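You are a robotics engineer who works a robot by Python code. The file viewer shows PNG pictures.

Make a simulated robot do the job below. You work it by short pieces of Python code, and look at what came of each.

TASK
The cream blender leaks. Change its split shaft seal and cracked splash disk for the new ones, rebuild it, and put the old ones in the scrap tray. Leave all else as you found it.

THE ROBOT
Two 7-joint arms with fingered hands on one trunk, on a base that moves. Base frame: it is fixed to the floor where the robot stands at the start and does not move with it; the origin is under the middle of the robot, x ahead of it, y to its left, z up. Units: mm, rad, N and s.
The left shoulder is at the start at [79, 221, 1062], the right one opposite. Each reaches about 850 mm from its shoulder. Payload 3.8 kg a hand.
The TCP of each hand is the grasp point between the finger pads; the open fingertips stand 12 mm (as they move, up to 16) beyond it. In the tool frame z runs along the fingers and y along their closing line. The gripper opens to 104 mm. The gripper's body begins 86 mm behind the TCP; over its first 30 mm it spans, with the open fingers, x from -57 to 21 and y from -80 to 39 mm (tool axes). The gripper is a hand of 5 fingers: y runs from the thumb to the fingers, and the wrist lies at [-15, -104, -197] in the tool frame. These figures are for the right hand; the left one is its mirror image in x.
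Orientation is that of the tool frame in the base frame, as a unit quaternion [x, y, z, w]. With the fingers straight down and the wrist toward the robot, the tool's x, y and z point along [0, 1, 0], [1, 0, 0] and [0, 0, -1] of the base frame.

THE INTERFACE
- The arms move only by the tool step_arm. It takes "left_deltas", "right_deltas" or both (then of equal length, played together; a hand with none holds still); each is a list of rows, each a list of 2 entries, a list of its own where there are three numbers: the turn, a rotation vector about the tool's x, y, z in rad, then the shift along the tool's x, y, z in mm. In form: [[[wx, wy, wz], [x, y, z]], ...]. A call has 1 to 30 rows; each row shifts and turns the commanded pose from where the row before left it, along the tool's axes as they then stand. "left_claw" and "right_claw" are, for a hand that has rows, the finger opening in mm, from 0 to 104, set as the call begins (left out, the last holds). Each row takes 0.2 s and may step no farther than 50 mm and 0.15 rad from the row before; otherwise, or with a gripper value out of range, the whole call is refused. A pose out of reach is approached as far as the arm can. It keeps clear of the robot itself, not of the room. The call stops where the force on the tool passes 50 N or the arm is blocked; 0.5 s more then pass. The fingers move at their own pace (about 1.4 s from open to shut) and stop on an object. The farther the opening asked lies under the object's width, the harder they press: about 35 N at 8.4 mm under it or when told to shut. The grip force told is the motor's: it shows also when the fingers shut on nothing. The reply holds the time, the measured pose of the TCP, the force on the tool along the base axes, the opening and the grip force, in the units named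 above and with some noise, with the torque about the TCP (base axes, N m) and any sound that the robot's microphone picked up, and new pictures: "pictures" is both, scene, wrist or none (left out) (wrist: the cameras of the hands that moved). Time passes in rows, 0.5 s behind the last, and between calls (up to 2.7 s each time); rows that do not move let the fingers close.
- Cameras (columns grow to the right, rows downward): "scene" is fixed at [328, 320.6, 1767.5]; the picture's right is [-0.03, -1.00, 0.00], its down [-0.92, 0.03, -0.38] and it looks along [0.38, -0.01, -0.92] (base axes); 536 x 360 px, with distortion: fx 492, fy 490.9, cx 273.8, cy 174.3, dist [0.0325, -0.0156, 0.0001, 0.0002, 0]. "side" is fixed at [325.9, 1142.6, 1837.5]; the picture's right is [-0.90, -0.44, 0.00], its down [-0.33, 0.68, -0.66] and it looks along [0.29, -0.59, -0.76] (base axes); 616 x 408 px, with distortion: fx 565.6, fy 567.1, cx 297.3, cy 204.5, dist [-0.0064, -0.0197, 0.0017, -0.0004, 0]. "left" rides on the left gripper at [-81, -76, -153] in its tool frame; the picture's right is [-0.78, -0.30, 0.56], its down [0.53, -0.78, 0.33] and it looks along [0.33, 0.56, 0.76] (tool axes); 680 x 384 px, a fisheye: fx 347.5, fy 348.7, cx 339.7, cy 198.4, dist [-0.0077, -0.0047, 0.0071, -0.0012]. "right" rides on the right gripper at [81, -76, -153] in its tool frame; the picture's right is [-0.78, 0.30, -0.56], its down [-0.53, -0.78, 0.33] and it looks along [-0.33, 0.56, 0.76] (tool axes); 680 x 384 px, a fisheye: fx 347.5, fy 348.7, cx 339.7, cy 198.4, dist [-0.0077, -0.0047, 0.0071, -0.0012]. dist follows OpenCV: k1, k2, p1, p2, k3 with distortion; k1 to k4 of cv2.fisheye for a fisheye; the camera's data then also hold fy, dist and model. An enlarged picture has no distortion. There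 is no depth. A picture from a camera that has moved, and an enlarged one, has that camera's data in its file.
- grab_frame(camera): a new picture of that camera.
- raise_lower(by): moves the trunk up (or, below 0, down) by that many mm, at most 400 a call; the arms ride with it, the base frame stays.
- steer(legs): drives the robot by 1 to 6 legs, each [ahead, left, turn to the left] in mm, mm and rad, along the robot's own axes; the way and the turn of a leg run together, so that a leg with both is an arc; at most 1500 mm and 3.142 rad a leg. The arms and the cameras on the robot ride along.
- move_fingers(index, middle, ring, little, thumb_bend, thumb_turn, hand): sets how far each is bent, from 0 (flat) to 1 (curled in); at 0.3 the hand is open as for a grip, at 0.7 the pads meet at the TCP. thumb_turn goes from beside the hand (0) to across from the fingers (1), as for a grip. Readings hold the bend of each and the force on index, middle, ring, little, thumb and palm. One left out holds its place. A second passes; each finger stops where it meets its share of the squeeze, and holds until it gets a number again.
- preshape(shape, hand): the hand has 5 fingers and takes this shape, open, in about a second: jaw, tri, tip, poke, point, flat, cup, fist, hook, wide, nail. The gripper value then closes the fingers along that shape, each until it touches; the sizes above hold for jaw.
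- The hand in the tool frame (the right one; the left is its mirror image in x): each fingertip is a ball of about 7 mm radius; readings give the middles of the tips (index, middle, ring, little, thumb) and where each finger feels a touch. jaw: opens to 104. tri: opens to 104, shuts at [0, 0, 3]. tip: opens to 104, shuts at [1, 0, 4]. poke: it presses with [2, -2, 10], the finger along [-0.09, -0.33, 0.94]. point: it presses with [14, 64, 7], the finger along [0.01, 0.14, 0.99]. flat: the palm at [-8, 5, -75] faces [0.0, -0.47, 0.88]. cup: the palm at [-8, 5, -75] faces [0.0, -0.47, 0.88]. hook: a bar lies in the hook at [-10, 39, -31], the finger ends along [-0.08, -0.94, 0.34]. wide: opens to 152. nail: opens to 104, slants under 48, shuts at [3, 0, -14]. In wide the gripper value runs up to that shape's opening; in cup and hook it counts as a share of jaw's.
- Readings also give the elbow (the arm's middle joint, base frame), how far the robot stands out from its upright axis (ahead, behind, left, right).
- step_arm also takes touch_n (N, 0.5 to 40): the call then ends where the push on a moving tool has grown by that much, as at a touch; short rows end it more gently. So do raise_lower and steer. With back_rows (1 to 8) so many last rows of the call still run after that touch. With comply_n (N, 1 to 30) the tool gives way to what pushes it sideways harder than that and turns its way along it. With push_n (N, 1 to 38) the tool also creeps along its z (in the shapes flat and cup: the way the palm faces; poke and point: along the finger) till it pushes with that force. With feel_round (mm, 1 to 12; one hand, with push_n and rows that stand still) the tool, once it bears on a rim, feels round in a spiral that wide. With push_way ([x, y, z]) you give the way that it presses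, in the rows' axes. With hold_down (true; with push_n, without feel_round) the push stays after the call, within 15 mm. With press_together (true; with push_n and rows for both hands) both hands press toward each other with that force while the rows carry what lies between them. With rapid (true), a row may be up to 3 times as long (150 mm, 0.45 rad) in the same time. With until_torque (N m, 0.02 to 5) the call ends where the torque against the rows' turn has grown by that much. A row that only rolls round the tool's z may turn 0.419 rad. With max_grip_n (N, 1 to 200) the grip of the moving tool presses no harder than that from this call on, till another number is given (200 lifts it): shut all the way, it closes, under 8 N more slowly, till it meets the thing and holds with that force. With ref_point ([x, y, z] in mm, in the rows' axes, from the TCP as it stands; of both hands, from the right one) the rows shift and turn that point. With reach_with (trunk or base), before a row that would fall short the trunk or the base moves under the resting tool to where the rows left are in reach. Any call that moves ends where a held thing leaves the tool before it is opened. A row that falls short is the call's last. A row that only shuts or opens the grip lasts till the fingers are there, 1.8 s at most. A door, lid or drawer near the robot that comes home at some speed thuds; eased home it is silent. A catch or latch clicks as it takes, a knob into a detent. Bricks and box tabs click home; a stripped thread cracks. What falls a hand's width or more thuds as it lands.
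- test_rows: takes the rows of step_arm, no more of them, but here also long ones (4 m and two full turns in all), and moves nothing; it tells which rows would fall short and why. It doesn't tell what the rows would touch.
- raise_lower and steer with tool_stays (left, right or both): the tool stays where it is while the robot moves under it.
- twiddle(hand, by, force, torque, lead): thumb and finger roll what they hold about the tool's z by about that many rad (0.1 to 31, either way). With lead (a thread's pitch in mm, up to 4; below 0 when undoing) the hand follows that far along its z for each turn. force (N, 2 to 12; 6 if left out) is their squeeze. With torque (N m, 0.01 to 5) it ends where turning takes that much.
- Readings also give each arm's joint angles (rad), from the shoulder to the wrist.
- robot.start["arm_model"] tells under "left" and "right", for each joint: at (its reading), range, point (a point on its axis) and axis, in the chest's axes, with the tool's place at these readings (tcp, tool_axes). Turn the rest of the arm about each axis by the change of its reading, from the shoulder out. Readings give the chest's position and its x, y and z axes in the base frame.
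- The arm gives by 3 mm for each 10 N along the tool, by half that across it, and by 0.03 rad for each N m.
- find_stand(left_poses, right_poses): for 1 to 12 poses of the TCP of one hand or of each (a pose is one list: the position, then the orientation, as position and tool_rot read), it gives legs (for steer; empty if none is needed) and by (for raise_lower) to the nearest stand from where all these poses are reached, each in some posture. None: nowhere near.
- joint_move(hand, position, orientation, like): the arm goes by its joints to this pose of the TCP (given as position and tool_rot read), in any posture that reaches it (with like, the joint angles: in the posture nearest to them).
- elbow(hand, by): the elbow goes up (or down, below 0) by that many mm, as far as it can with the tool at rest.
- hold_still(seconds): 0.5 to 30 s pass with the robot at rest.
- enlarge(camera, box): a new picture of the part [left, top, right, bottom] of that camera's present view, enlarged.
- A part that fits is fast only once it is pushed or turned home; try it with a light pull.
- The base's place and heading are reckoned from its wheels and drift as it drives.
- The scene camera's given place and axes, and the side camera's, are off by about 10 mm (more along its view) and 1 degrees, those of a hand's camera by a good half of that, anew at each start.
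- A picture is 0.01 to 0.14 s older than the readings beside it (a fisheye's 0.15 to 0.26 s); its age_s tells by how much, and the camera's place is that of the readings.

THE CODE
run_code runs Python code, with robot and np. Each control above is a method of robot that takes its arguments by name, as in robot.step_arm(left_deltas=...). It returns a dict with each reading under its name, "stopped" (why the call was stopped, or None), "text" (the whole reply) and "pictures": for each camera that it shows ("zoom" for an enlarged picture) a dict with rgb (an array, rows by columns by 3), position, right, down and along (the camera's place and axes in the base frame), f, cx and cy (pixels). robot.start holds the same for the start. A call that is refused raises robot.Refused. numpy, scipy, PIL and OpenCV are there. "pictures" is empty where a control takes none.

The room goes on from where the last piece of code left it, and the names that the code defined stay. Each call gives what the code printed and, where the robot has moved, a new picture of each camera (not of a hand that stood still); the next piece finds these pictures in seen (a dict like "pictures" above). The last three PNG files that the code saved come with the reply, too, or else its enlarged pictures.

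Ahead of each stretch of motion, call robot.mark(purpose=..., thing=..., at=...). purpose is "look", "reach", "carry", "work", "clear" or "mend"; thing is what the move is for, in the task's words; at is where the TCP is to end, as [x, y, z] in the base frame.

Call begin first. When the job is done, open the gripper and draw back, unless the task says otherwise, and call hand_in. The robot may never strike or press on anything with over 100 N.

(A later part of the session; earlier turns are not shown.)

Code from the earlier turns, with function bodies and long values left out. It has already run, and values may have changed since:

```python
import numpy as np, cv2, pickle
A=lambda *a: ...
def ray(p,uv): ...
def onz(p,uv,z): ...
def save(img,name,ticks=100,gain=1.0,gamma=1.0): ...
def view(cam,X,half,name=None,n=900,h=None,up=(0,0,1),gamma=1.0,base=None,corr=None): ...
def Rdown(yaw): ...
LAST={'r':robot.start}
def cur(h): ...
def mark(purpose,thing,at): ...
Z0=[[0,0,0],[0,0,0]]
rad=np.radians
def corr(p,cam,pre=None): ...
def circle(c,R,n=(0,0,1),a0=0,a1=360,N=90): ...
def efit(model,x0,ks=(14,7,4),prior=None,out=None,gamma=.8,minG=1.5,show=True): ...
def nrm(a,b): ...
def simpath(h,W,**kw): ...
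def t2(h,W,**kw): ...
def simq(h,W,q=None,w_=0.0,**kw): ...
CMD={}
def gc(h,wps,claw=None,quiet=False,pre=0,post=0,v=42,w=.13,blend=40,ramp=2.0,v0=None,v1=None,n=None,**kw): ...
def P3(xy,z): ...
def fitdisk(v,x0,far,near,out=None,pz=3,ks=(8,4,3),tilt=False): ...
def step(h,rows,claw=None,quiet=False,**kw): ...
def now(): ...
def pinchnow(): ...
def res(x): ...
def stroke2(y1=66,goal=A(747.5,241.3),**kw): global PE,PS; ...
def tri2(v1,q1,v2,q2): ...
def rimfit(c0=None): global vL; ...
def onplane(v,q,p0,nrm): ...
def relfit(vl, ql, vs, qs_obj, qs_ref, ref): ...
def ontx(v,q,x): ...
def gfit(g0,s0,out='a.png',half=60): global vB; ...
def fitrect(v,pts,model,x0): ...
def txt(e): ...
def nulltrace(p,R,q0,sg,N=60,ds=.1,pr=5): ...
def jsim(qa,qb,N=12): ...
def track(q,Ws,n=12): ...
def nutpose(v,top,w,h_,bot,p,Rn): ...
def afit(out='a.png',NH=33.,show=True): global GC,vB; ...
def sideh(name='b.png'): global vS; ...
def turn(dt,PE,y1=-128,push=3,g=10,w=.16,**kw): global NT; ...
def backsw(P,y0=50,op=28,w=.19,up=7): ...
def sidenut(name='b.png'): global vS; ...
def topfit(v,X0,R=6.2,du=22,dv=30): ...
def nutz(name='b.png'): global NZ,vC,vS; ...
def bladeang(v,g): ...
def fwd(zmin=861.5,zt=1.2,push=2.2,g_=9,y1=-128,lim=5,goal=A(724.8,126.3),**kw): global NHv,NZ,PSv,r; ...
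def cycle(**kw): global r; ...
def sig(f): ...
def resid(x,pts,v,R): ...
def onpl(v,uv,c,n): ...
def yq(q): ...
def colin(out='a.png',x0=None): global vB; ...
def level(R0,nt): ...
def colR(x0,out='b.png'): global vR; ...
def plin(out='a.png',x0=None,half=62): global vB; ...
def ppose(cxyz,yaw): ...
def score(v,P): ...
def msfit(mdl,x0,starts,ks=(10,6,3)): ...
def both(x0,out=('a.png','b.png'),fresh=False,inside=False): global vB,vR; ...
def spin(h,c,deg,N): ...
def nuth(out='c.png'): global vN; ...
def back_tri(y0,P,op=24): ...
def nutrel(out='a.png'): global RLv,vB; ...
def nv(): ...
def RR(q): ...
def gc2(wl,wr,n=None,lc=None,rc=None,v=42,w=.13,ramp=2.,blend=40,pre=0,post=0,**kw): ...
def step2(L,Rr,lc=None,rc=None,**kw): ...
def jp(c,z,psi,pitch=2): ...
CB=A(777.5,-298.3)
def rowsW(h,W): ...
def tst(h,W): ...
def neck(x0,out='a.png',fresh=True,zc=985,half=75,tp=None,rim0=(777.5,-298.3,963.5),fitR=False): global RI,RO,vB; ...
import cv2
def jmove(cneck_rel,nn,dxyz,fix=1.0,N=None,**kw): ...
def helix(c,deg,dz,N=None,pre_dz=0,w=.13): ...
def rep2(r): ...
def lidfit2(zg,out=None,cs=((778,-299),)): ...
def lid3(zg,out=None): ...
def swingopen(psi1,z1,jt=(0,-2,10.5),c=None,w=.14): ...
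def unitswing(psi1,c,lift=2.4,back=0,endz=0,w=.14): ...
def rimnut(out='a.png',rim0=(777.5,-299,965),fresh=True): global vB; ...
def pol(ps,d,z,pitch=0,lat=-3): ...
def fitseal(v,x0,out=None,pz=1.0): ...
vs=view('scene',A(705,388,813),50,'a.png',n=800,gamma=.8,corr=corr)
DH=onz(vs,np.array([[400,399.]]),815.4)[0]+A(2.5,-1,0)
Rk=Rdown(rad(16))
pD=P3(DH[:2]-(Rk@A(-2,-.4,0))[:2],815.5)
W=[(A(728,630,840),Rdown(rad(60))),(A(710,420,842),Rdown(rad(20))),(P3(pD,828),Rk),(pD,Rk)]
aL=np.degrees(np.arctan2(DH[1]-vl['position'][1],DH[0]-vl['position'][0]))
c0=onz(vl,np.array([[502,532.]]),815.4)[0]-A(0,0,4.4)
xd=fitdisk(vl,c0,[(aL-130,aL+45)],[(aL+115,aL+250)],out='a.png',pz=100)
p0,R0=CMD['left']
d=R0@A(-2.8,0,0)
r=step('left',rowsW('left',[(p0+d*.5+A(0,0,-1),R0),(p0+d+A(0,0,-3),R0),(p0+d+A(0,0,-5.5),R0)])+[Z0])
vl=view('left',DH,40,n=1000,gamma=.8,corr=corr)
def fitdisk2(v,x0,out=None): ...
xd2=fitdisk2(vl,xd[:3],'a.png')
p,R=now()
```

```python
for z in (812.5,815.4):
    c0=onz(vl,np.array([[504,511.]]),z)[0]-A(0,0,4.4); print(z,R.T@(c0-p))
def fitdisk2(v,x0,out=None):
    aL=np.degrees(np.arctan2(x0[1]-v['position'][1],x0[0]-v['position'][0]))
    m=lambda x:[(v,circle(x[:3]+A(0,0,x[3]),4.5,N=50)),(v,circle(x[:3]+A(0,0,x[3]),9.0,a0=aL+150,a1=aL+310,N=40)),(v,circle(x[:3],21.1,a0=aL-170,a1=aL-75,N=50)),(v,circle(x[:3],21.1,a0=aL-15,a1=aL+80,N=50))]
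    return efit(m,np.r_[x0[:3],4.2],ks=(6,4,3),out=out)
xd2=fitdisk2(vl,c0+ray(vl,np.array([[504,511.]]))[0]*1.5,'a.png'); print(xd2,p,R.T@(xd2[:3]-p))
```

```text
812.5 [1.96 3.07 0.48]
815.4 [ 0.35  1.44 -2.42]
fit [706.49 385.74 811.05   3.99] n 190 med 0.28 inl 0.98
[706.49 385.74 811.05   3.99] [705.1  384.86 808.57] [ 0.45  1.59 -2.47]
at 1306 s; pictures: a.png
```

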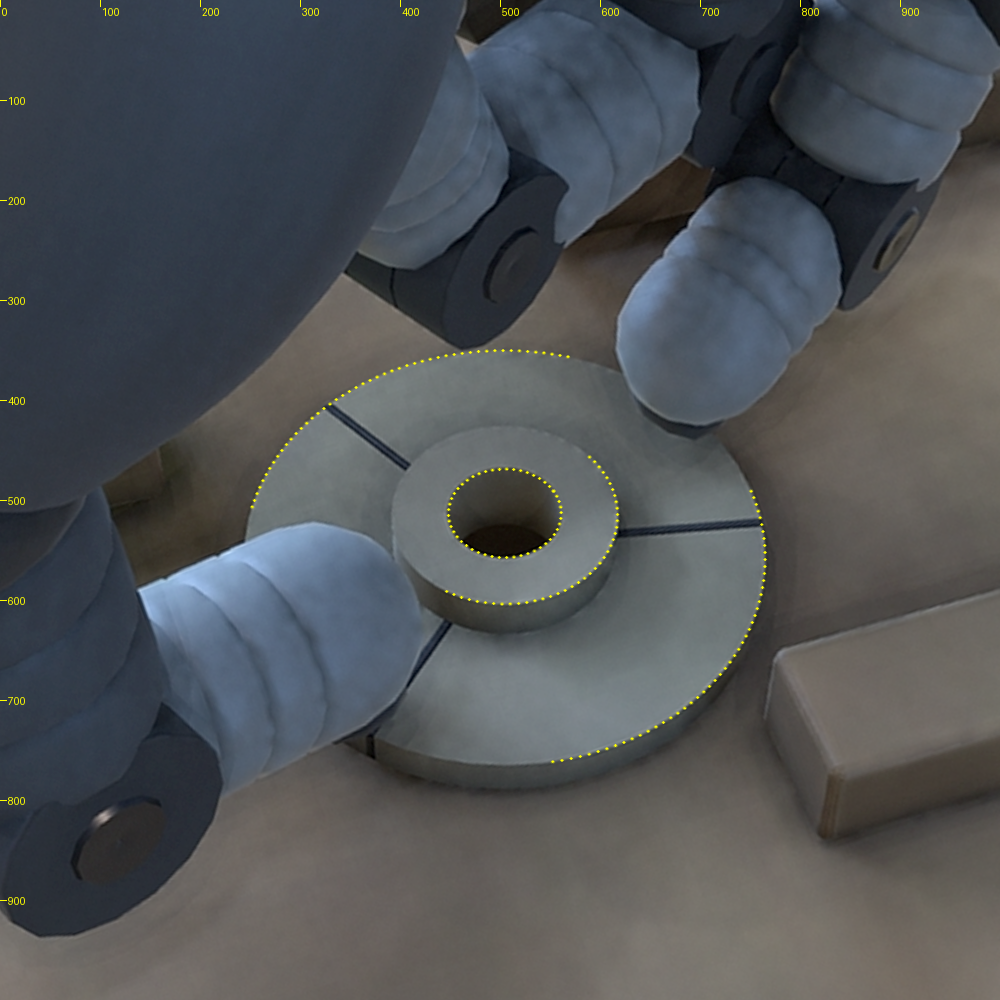

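```python
p0,R0=CMD['left']; d=R0@A(1.7,1.5,0)
r=step('left',rowsW('left',[(p0+d*.6+A(0,0,-.2),R0),(p0+d+A(0,0,-.8),R0)]+[(p0+d+A(0,0,-.8-.9*k),R0) for k in range(1,7)]),touch_n=2.3)
vl=view('left',DH,40,n=1000,gamma=.8,corr=corr)
best=None
for dx in (0,-1.5,1.5):
    for dy in (0,-1.5,1.5):
        x=efit((lambda v,aL:(lambda x:[(v,circle(x[:3]+A(0,0,4),4.5,N=50)),(v,circle(x[:3]+A(0,0,4),9.0,a0=aL+170,a1=aL+300,N=40)),(v,circle(x[:3],21.1,a0=aL-170,a1=aL-75,N=50)),(v,circle(x[:3],21.1,a0=aL-15,a1=aL+80,N=50))]))(vl,np.degrees(np.arctan2(DH[1]-vl['position'][1],DH[0]-vl['position'][0]))),xd2[:3]+A(dx,dy,0),ks=(8,4,3),show=False)
        print(x,end=' ')
save(vl['rgb'],'a.png',gamma=.8); p,R=now(); print(p)
```

```text
L t1308 p [708.1 388.  805.5] yaw 16.0 z [0.002, -0.001, -1.0] F [0.9, 0.4, 0.0] T [0.0, -0.02, -0.02] w 27.0 g 0.1 ff [0.6, 0.0, 0.0, 0.1, 0.1, 0.1]
   stopped: stopped in row 8 (left hand): the force on the tool changed by as much as was asked; the commanded pose now lies on the row's line, as far along as the tool got []
[706.26 385.51 811.05] [704.77 382.21 815.01] [704.94 384.01 814.28] [706.26 385.51 811.04] [704.18 382.46 813.98] [704.38 385.56 812.24] [706.32 385.47 811.12] [706.69 382.2  814.2 ] [707.96 387.07 810.07] [707.45 387.45 804.85]
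at 1308 s; pictures: scene, left, side, a.png
```

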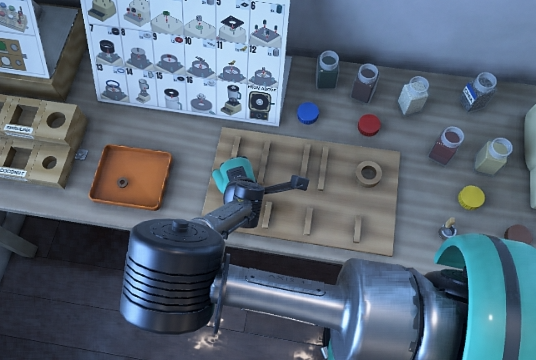

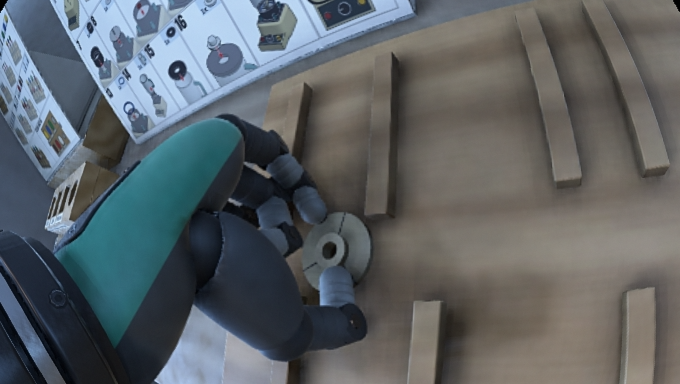

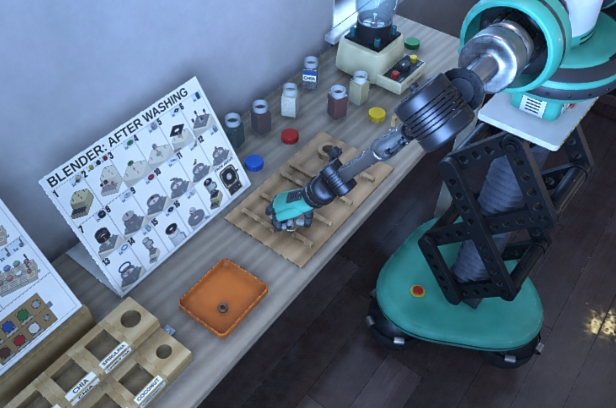

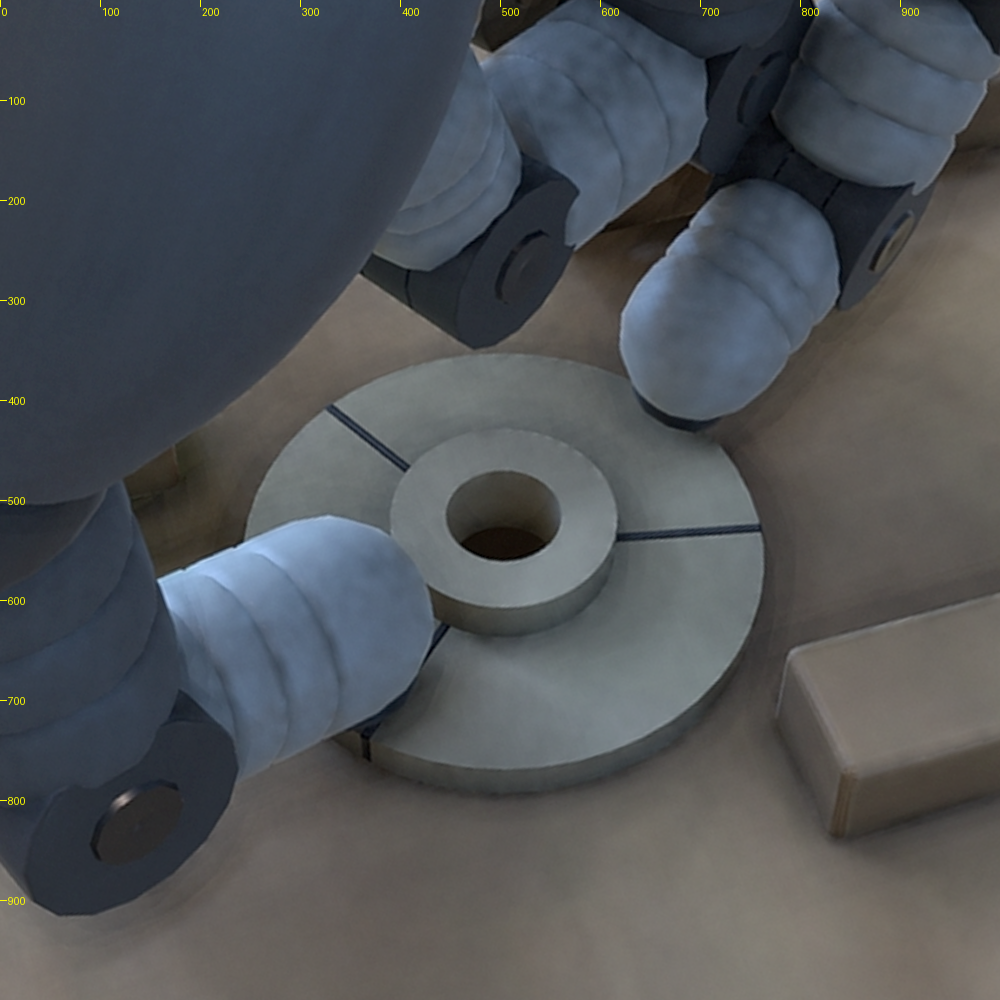

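```python
r=step('left',[Z0]*4,0,max_grip_n=5,push_n=3)
print(r['left_fingertips'],r.get('left_touch'))
if 11.5<r['left_gripper_width']<18 and not r['stopped']:
    mark('carry','old cracked splash disk',[745,609,802])
    p0,R0=CMD['left']
    r=step('left',rowsW('left',[(p0+A(0,0,z),R0) for z in (2,5,10,15)])); print(r['left_fingertips'],r.get('left_touch'))
vl=view('left',pinchnow(),40,'a.png',n=900,gamma=.8,corr=corr)
```

```text
L t1310 p [707.5 387.5 805.1] yaw 16.0 z [0.003, 0.0, -1.0] F [-0.5, -0.2, 3.7] T [0.01, 0.02, 0.03] w 12.0 g 4.9 ff [8.0, 0.0, 0.0, 0.0, 8.4, 0.0]
[[-4.4, 8.5, -14.0], [9.1, -3.1, -52.3], [25.2, -6.3, -59.9], [36.4, -8.5, -65.1], [-2.3, -18.1, -15.0]] [[-2.8, 5.4, -9.1], None, None, None, [-1.2, -13.1, -9.6]]
L t1311 p [709.1 387.4 817.9] yaw 16.0 z [0.002, -0.001, -1.0] F [-0.2, 0.2, -0.2] T [0.01, 0.01, -0.03] w 11.1 g 5.0 ff [5.7, 0.1, 0.0, 0.1, 5.5, 0.1]
[[-4.0, 9.0, -12.4], [9.6, -2.2, -57.3], [25.3, -5.9, -64.3], [37.1, -5.7, -68.8], [-2.3, -18.1, -15.0]] [[-1.8, 3.6, -8.1], None, None, None, [-0.7, -12.8, -7.3]]
at 1311 s; pictures: scene, left, side, a.png
```

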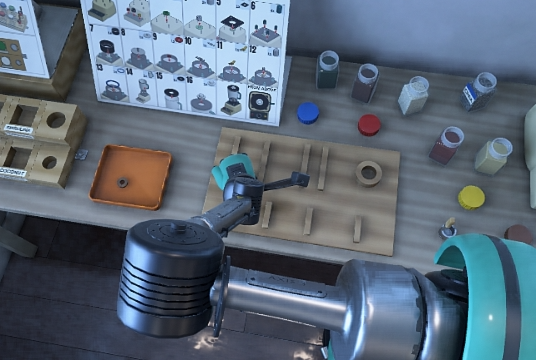

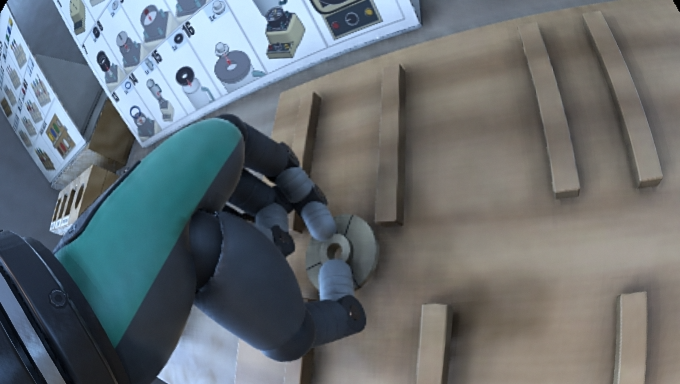

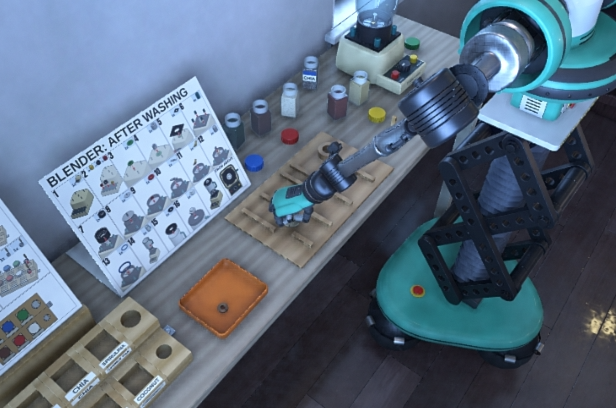

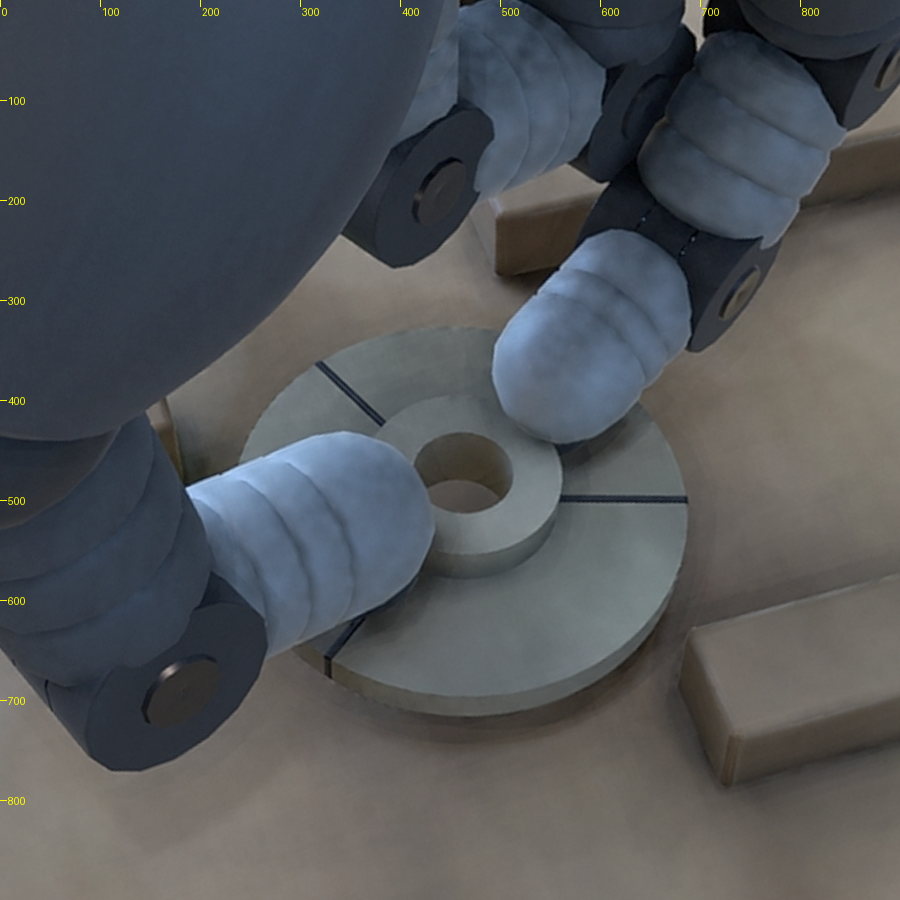

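```python
p,R=now(); aL=np.degrees(np.arctan2(DH[1]-vl['position'][1],DH[0]-vl['position'][0]))
c0=onz(vl,np.array([[464,473.]]),p[2]+9.8)[0]-A(0,0,4)
def m(x):
    n=nrm(x[3],x[4]); return [(vl,circle(x[:3]+n*4,4.5,n,a0=aL-120,a1=aL+70,N=30)),(vl,circle(x[:3]+n*4,9.0,n,a0=aL+170,a1=aL+280,N=40)),(vl,circle(x[:3],21.1,n,a0=aL-185,a1=aL-65,N=60)),(vl,circle(x[:3],21.1,n,a0=aL-5,a1=aL+65,N=40))]
x=efit(m,np.r_[c0,0,0],ks=(7,4,3),out='a.png'); print(R.T@(x[:3]-p),np.degrees(x[3:]))
W=[(A(711,398,828),Rdown(rad(18))),(A(728,520,828),Rdown(rad(42))),(A(742,600,828),Rdown(rad(56))),(A(744,611,814),Rdown(rad(58)))]
q=simq('left',W,v=16,w=.07,blend=8); print(t2('left',W,v=16,w=.07,blend=8),np.abs(np.diff(q[:,:7],axis=0)).max(0),q[-1])
for pp,RR_ in simpath('left',W,v=16,w=.07,blend=8): print(pp,end=' ')
```

```text
fit [707.36 384.32 822.57   0.04  -0.03] n 170 med 0.23 inl 0.99
[-2.92 -2.83 -4.67] [ 2.19 -2.  ]
(17, 'every row is in reach') [0.01 0.04 0.02 0.07 0.08 0.01 0.06] [ 0.39  1.6  -1.23  1.21  0.98 -0.45  1.57  0.  ]
[709.1 387.4 817.9] [709.61 390.25 820.62] [711.23 399.94 827.12] [713.15 413.41 828.  ] [715.34 429.15 828.  ] [717.53 444.89 828.  ] [719.73 460.63 828.  ] [721.92 476.37 828.  ] [724.11 492.11 828.  ] [726.31 507.85 828.  ] [728.64 523.56 828.  ] [731.36 539.22 828.  ] [734.1  554.87 828.  ] [736.84 570.53 828.  ] [739.58 586.18 828.  ] [742.11 600.55 825.72] [743.56 608.56 817.1 ] [744. 611. 814.]
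at 1311 s; pictures: scene, side, a.png
```

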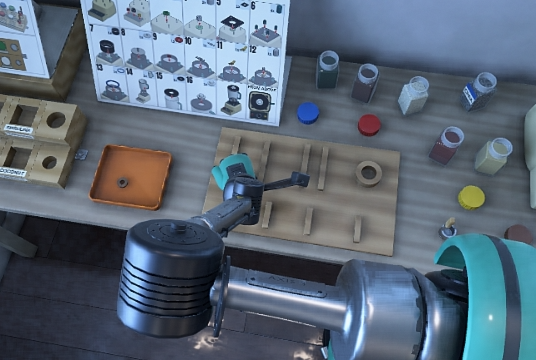

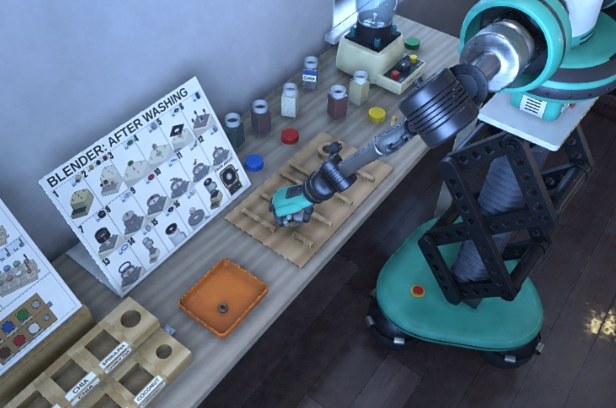

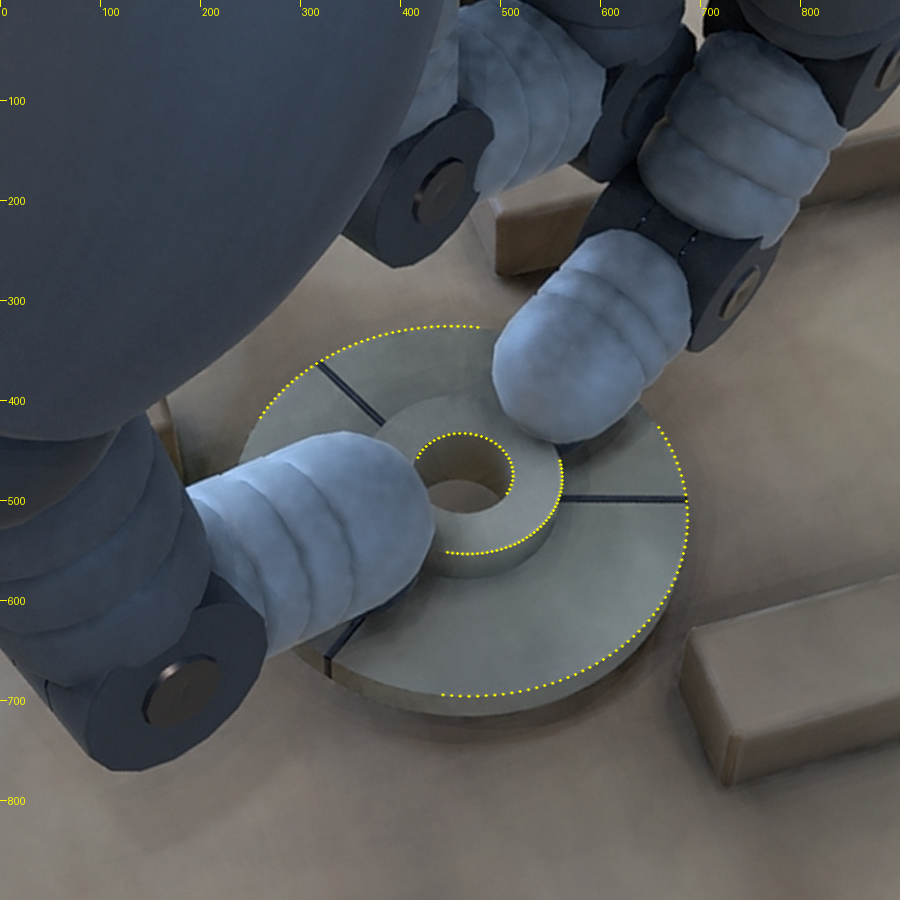

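```python
W=[(A(710,394,830),Rdown(rad(17))),(A(728,520,832),Rdown(rad(42))),(A(743,605,832),Rdown(rad(56))),(A(745,612,813),Rdown(rad(58)))]
r=gc('left',W,v=16,w=.07,blend=8); print(r.get('left_touch'))
vl=view('left',pinchnow(),70,'a.png',n=900,gamma=.8,corr=corr)
```

```text
L t1315 p [745.3 611.6 813.1] yaw 58.1 z [-0.001, 0.002, -1.0] F [-0.5, 0.5, -0.3] T [-0.02, 0.01, 0.01] w 10.7 g 4.9 ff [4.8, 0.1, 0.0, 0.1, 4.9, 0.0]
[[0.0, 4.1, -8.1], None, None, None, [-1.1, -12.7, -6.4]]
at 1315 s; pictures: scene, left, side, a.png
```

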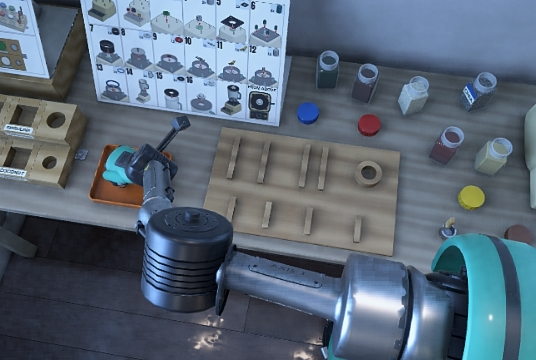

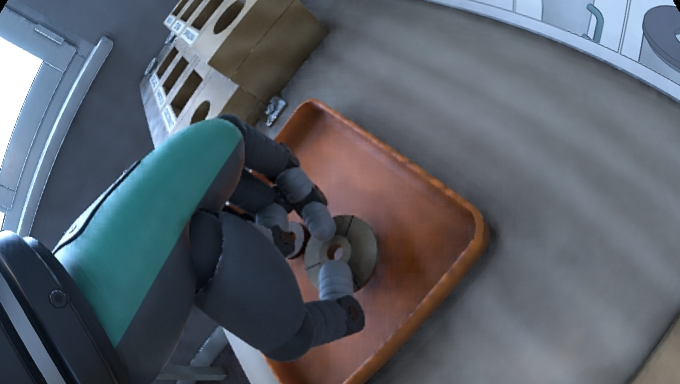

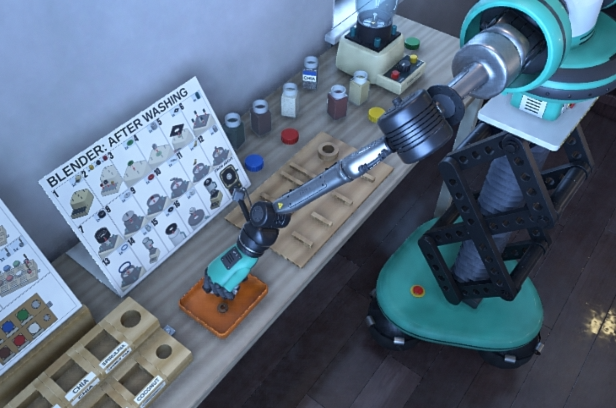

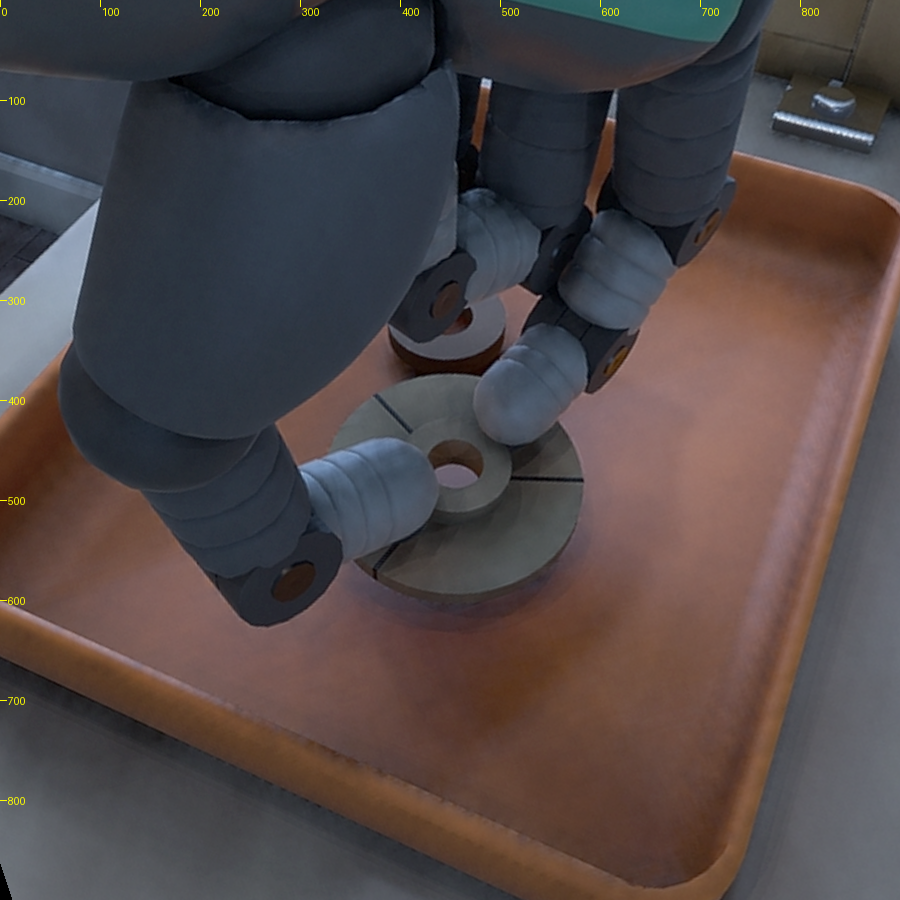

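```python
p0,R0=CMD['left']
r=step('left',rowsW('left',[(p0+A(0,0,-z),R0) for z in (2,4,6,7.5,8.8,10,11.2,12.4,13.6,14.8)]),touch_n=2.2)
vl=view('left',pinchnow(),55,'a.png',n=900,gamma=.8,corr=corr)
```

```text
L t1317 p [745.2 611.7 802.8] yaw 58.1 z [-0.001, 0.002, -1.0] F [0.1, -1.1, 0.9] T [-0.02, -0.01, 0.02] w 11.0 g 4.5 ff [6.1, 0.1, 0.1, 0.0, 6.1, 0.1]
   stopped: stopped in row 9 (left hand): the force on the tool changed by as much as was asked; the commanded pose now lies on the row's line, as far along as the tool got []
at 1317 s; pictures: scene, left, side, a.png
```

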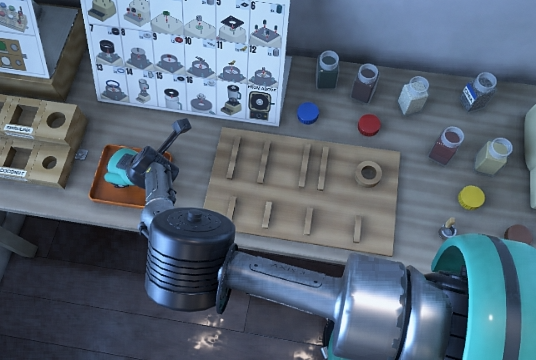

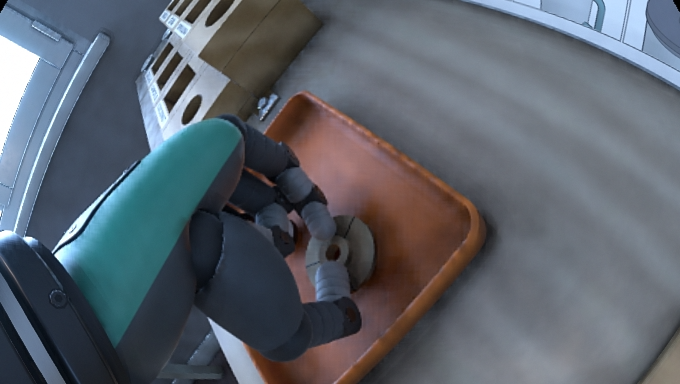

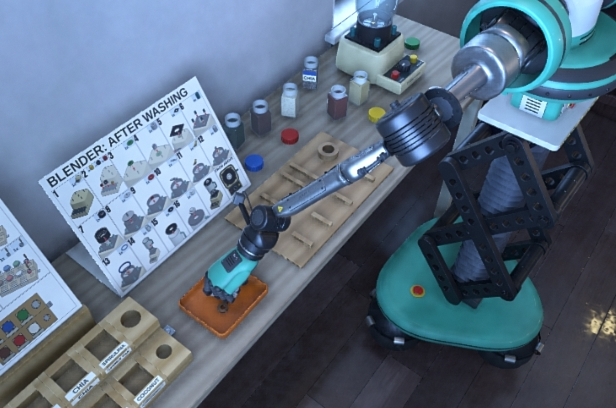

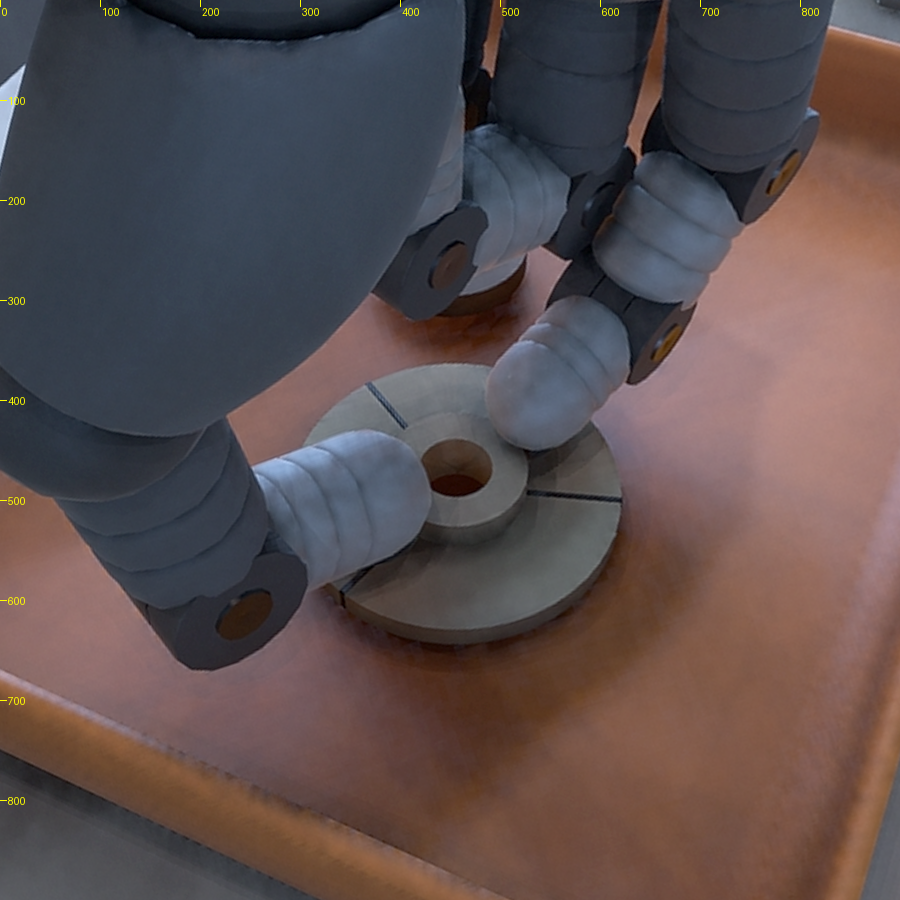

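```python
p0,R0=CMD['left']
W=[(A(738,602,860),R0),(A(655,470,965),Rdown(rad(42)))]
mark('clear','old cracked splash disk',W[-1][0])
r=step('left',[Z0]*2+rowsW('left',[(p0+A(0,0,4),R0),(p0+A(0,0,14),R0),(p0+A(0,0,28),R0)]),26)
print(t2('left',W,v=35,w=.1,blend=25))
r=gc('left',W,claw=80,v=35,w=.1,blend=25,max_grip_n=200)
vt=view('scene',A(738,633,805),110,'a.png',n=800,gamma=.8,corr=corr)
f=robot.grab_frame(camera='scene')['pictures']['scene']['rgb']; g=robot.grab_frame(camera='side')['pictures']['side']['rgb']
s0=robot.start['pictures']['scene']['rgb']; g0=robot.start['pictures']['side']['rgb']
save(cv2.resize(np.vstack([s0,f]),None,fx=2,fy=2,interpolation=cv2.INTER_CUBIC),'b.png')
save(cv2.resize(np.vstack([g0,g]),None,fx=2,fy=2,interpolation=cv2.INTER_CUBIC),'c.png')
```

```text
L t1320 p [746.1 611.4 829.3] yaw 58.1 z [-0.003, 0.005, -1.0] F [-0.1, -0.5, -0.6] T [-0.01, 0.0, -0.02] w 25.3 g 0.1 ff [0.1, 0.0, 0.0, 0.1, 0.0, 0.2]
(9, 'every row is in reach')
L t1322 p [654.8 470.8 966.5] yaw 41.7 z [-0.002, 0.001, -1.0] F [0.2, -0.3, 0.1] T [0.01, 0.01, 0.0] w 79.9 g 0.1 ff [0.1, 0.0, 0.0, 0.1, 0.0, 0.0]
at 1322 s; pictures: scene, left, side, a.png, b.png, c.png
```

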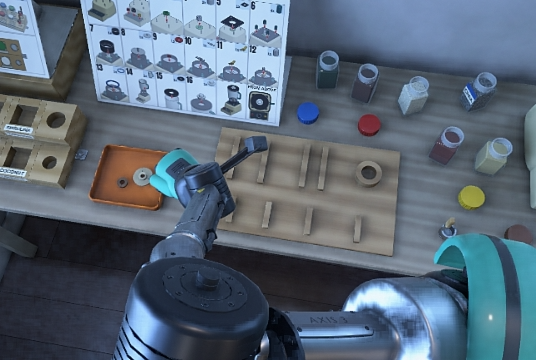

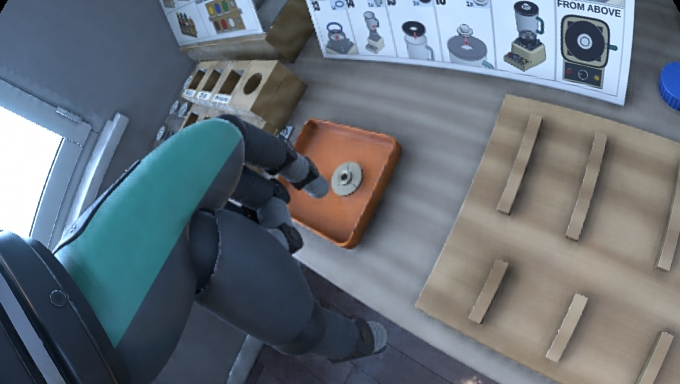

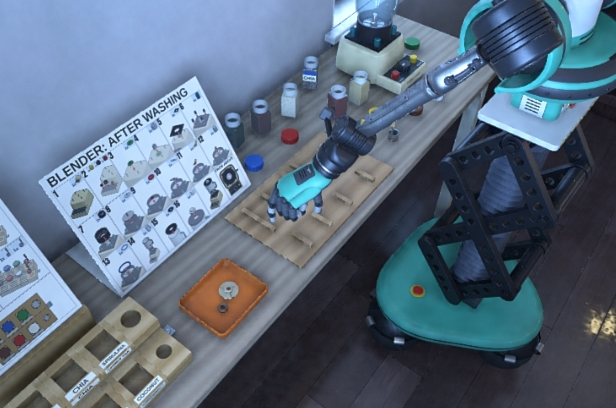

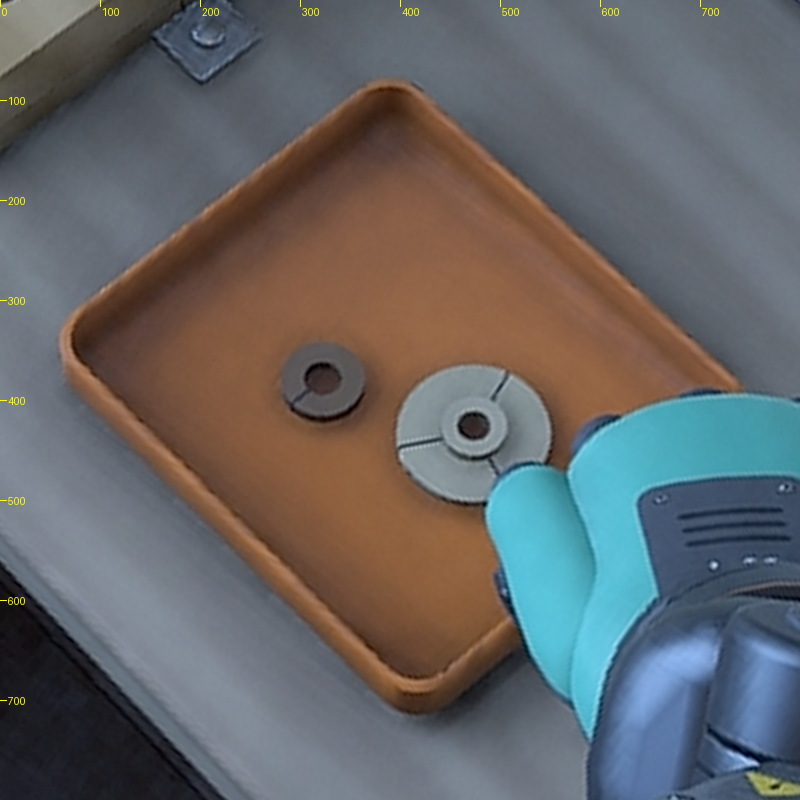

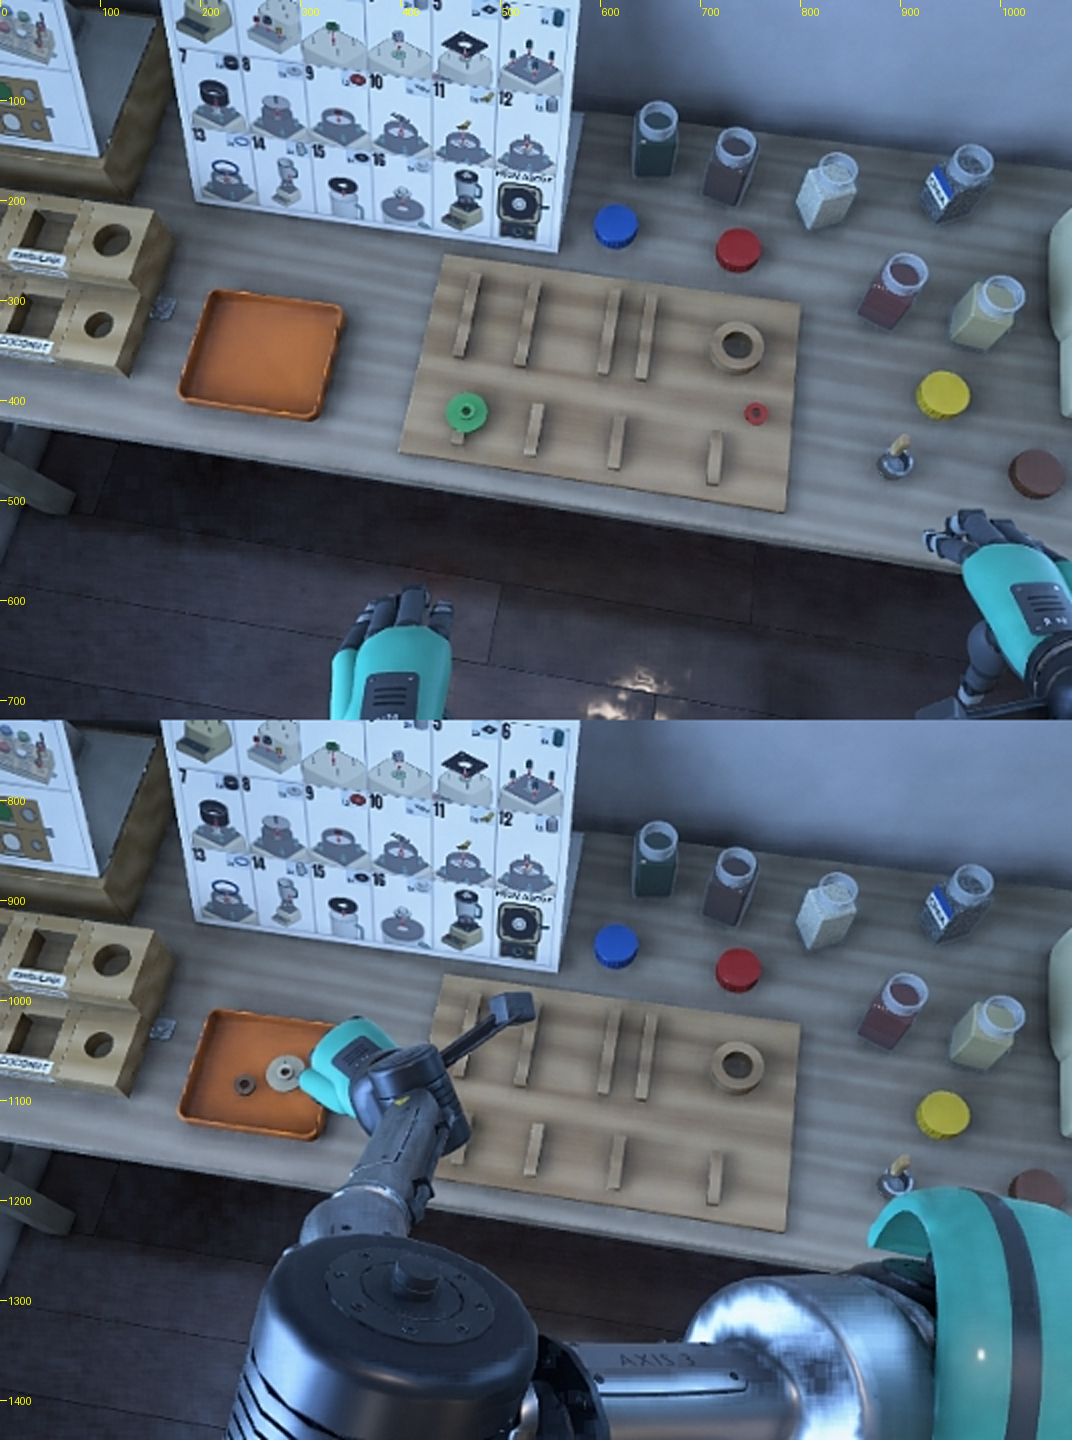

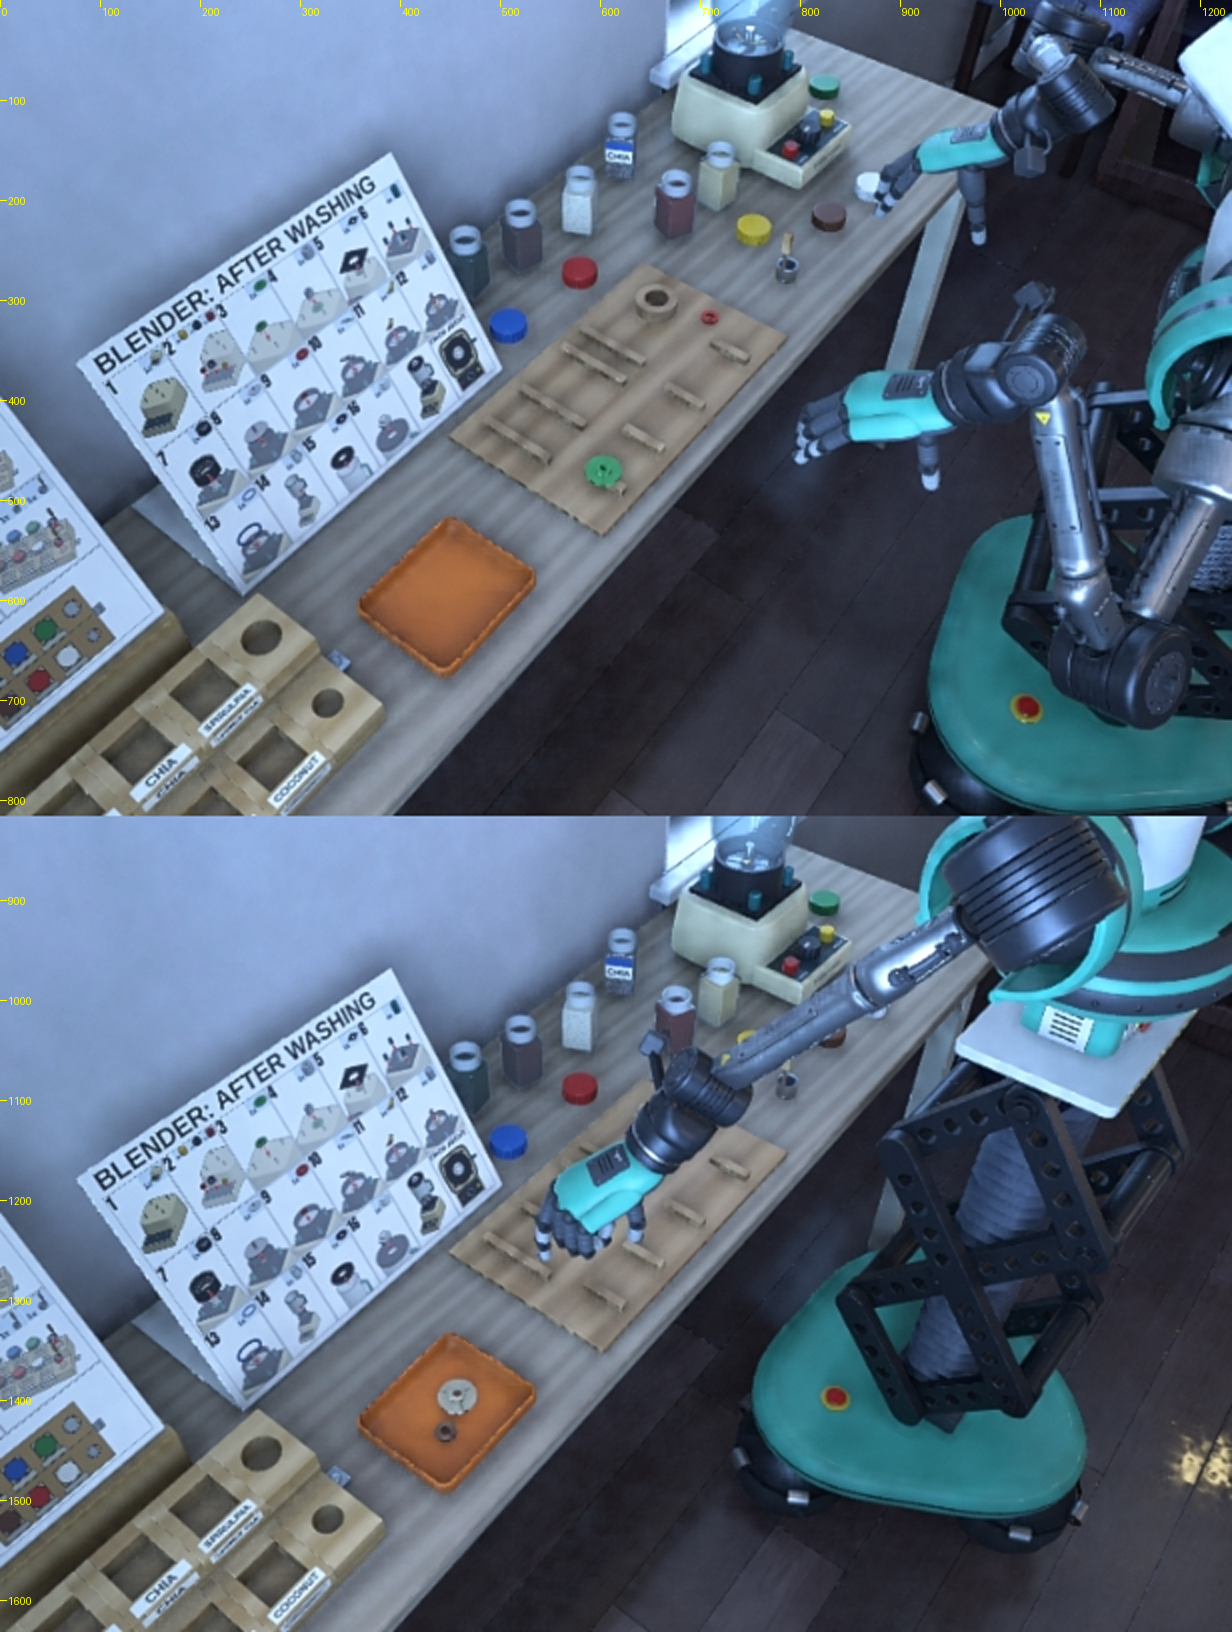

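```python
z=robot.enlarge(camera='scene',box=[215,78,290,128])['pictures']['zoom']; save(z['rgb'],'a.png')
vR=view('right',P3(CB,1030),160,'b.png',n=1200,gamma=.6,corr=corr)
vS=view('side',A(745,-295,900),130,'c.png',n=1100,gamma=.7,corr=corr)
vR0=vR
```

```text
at 1322 s; pictures: a.png, b.png, c.png
```

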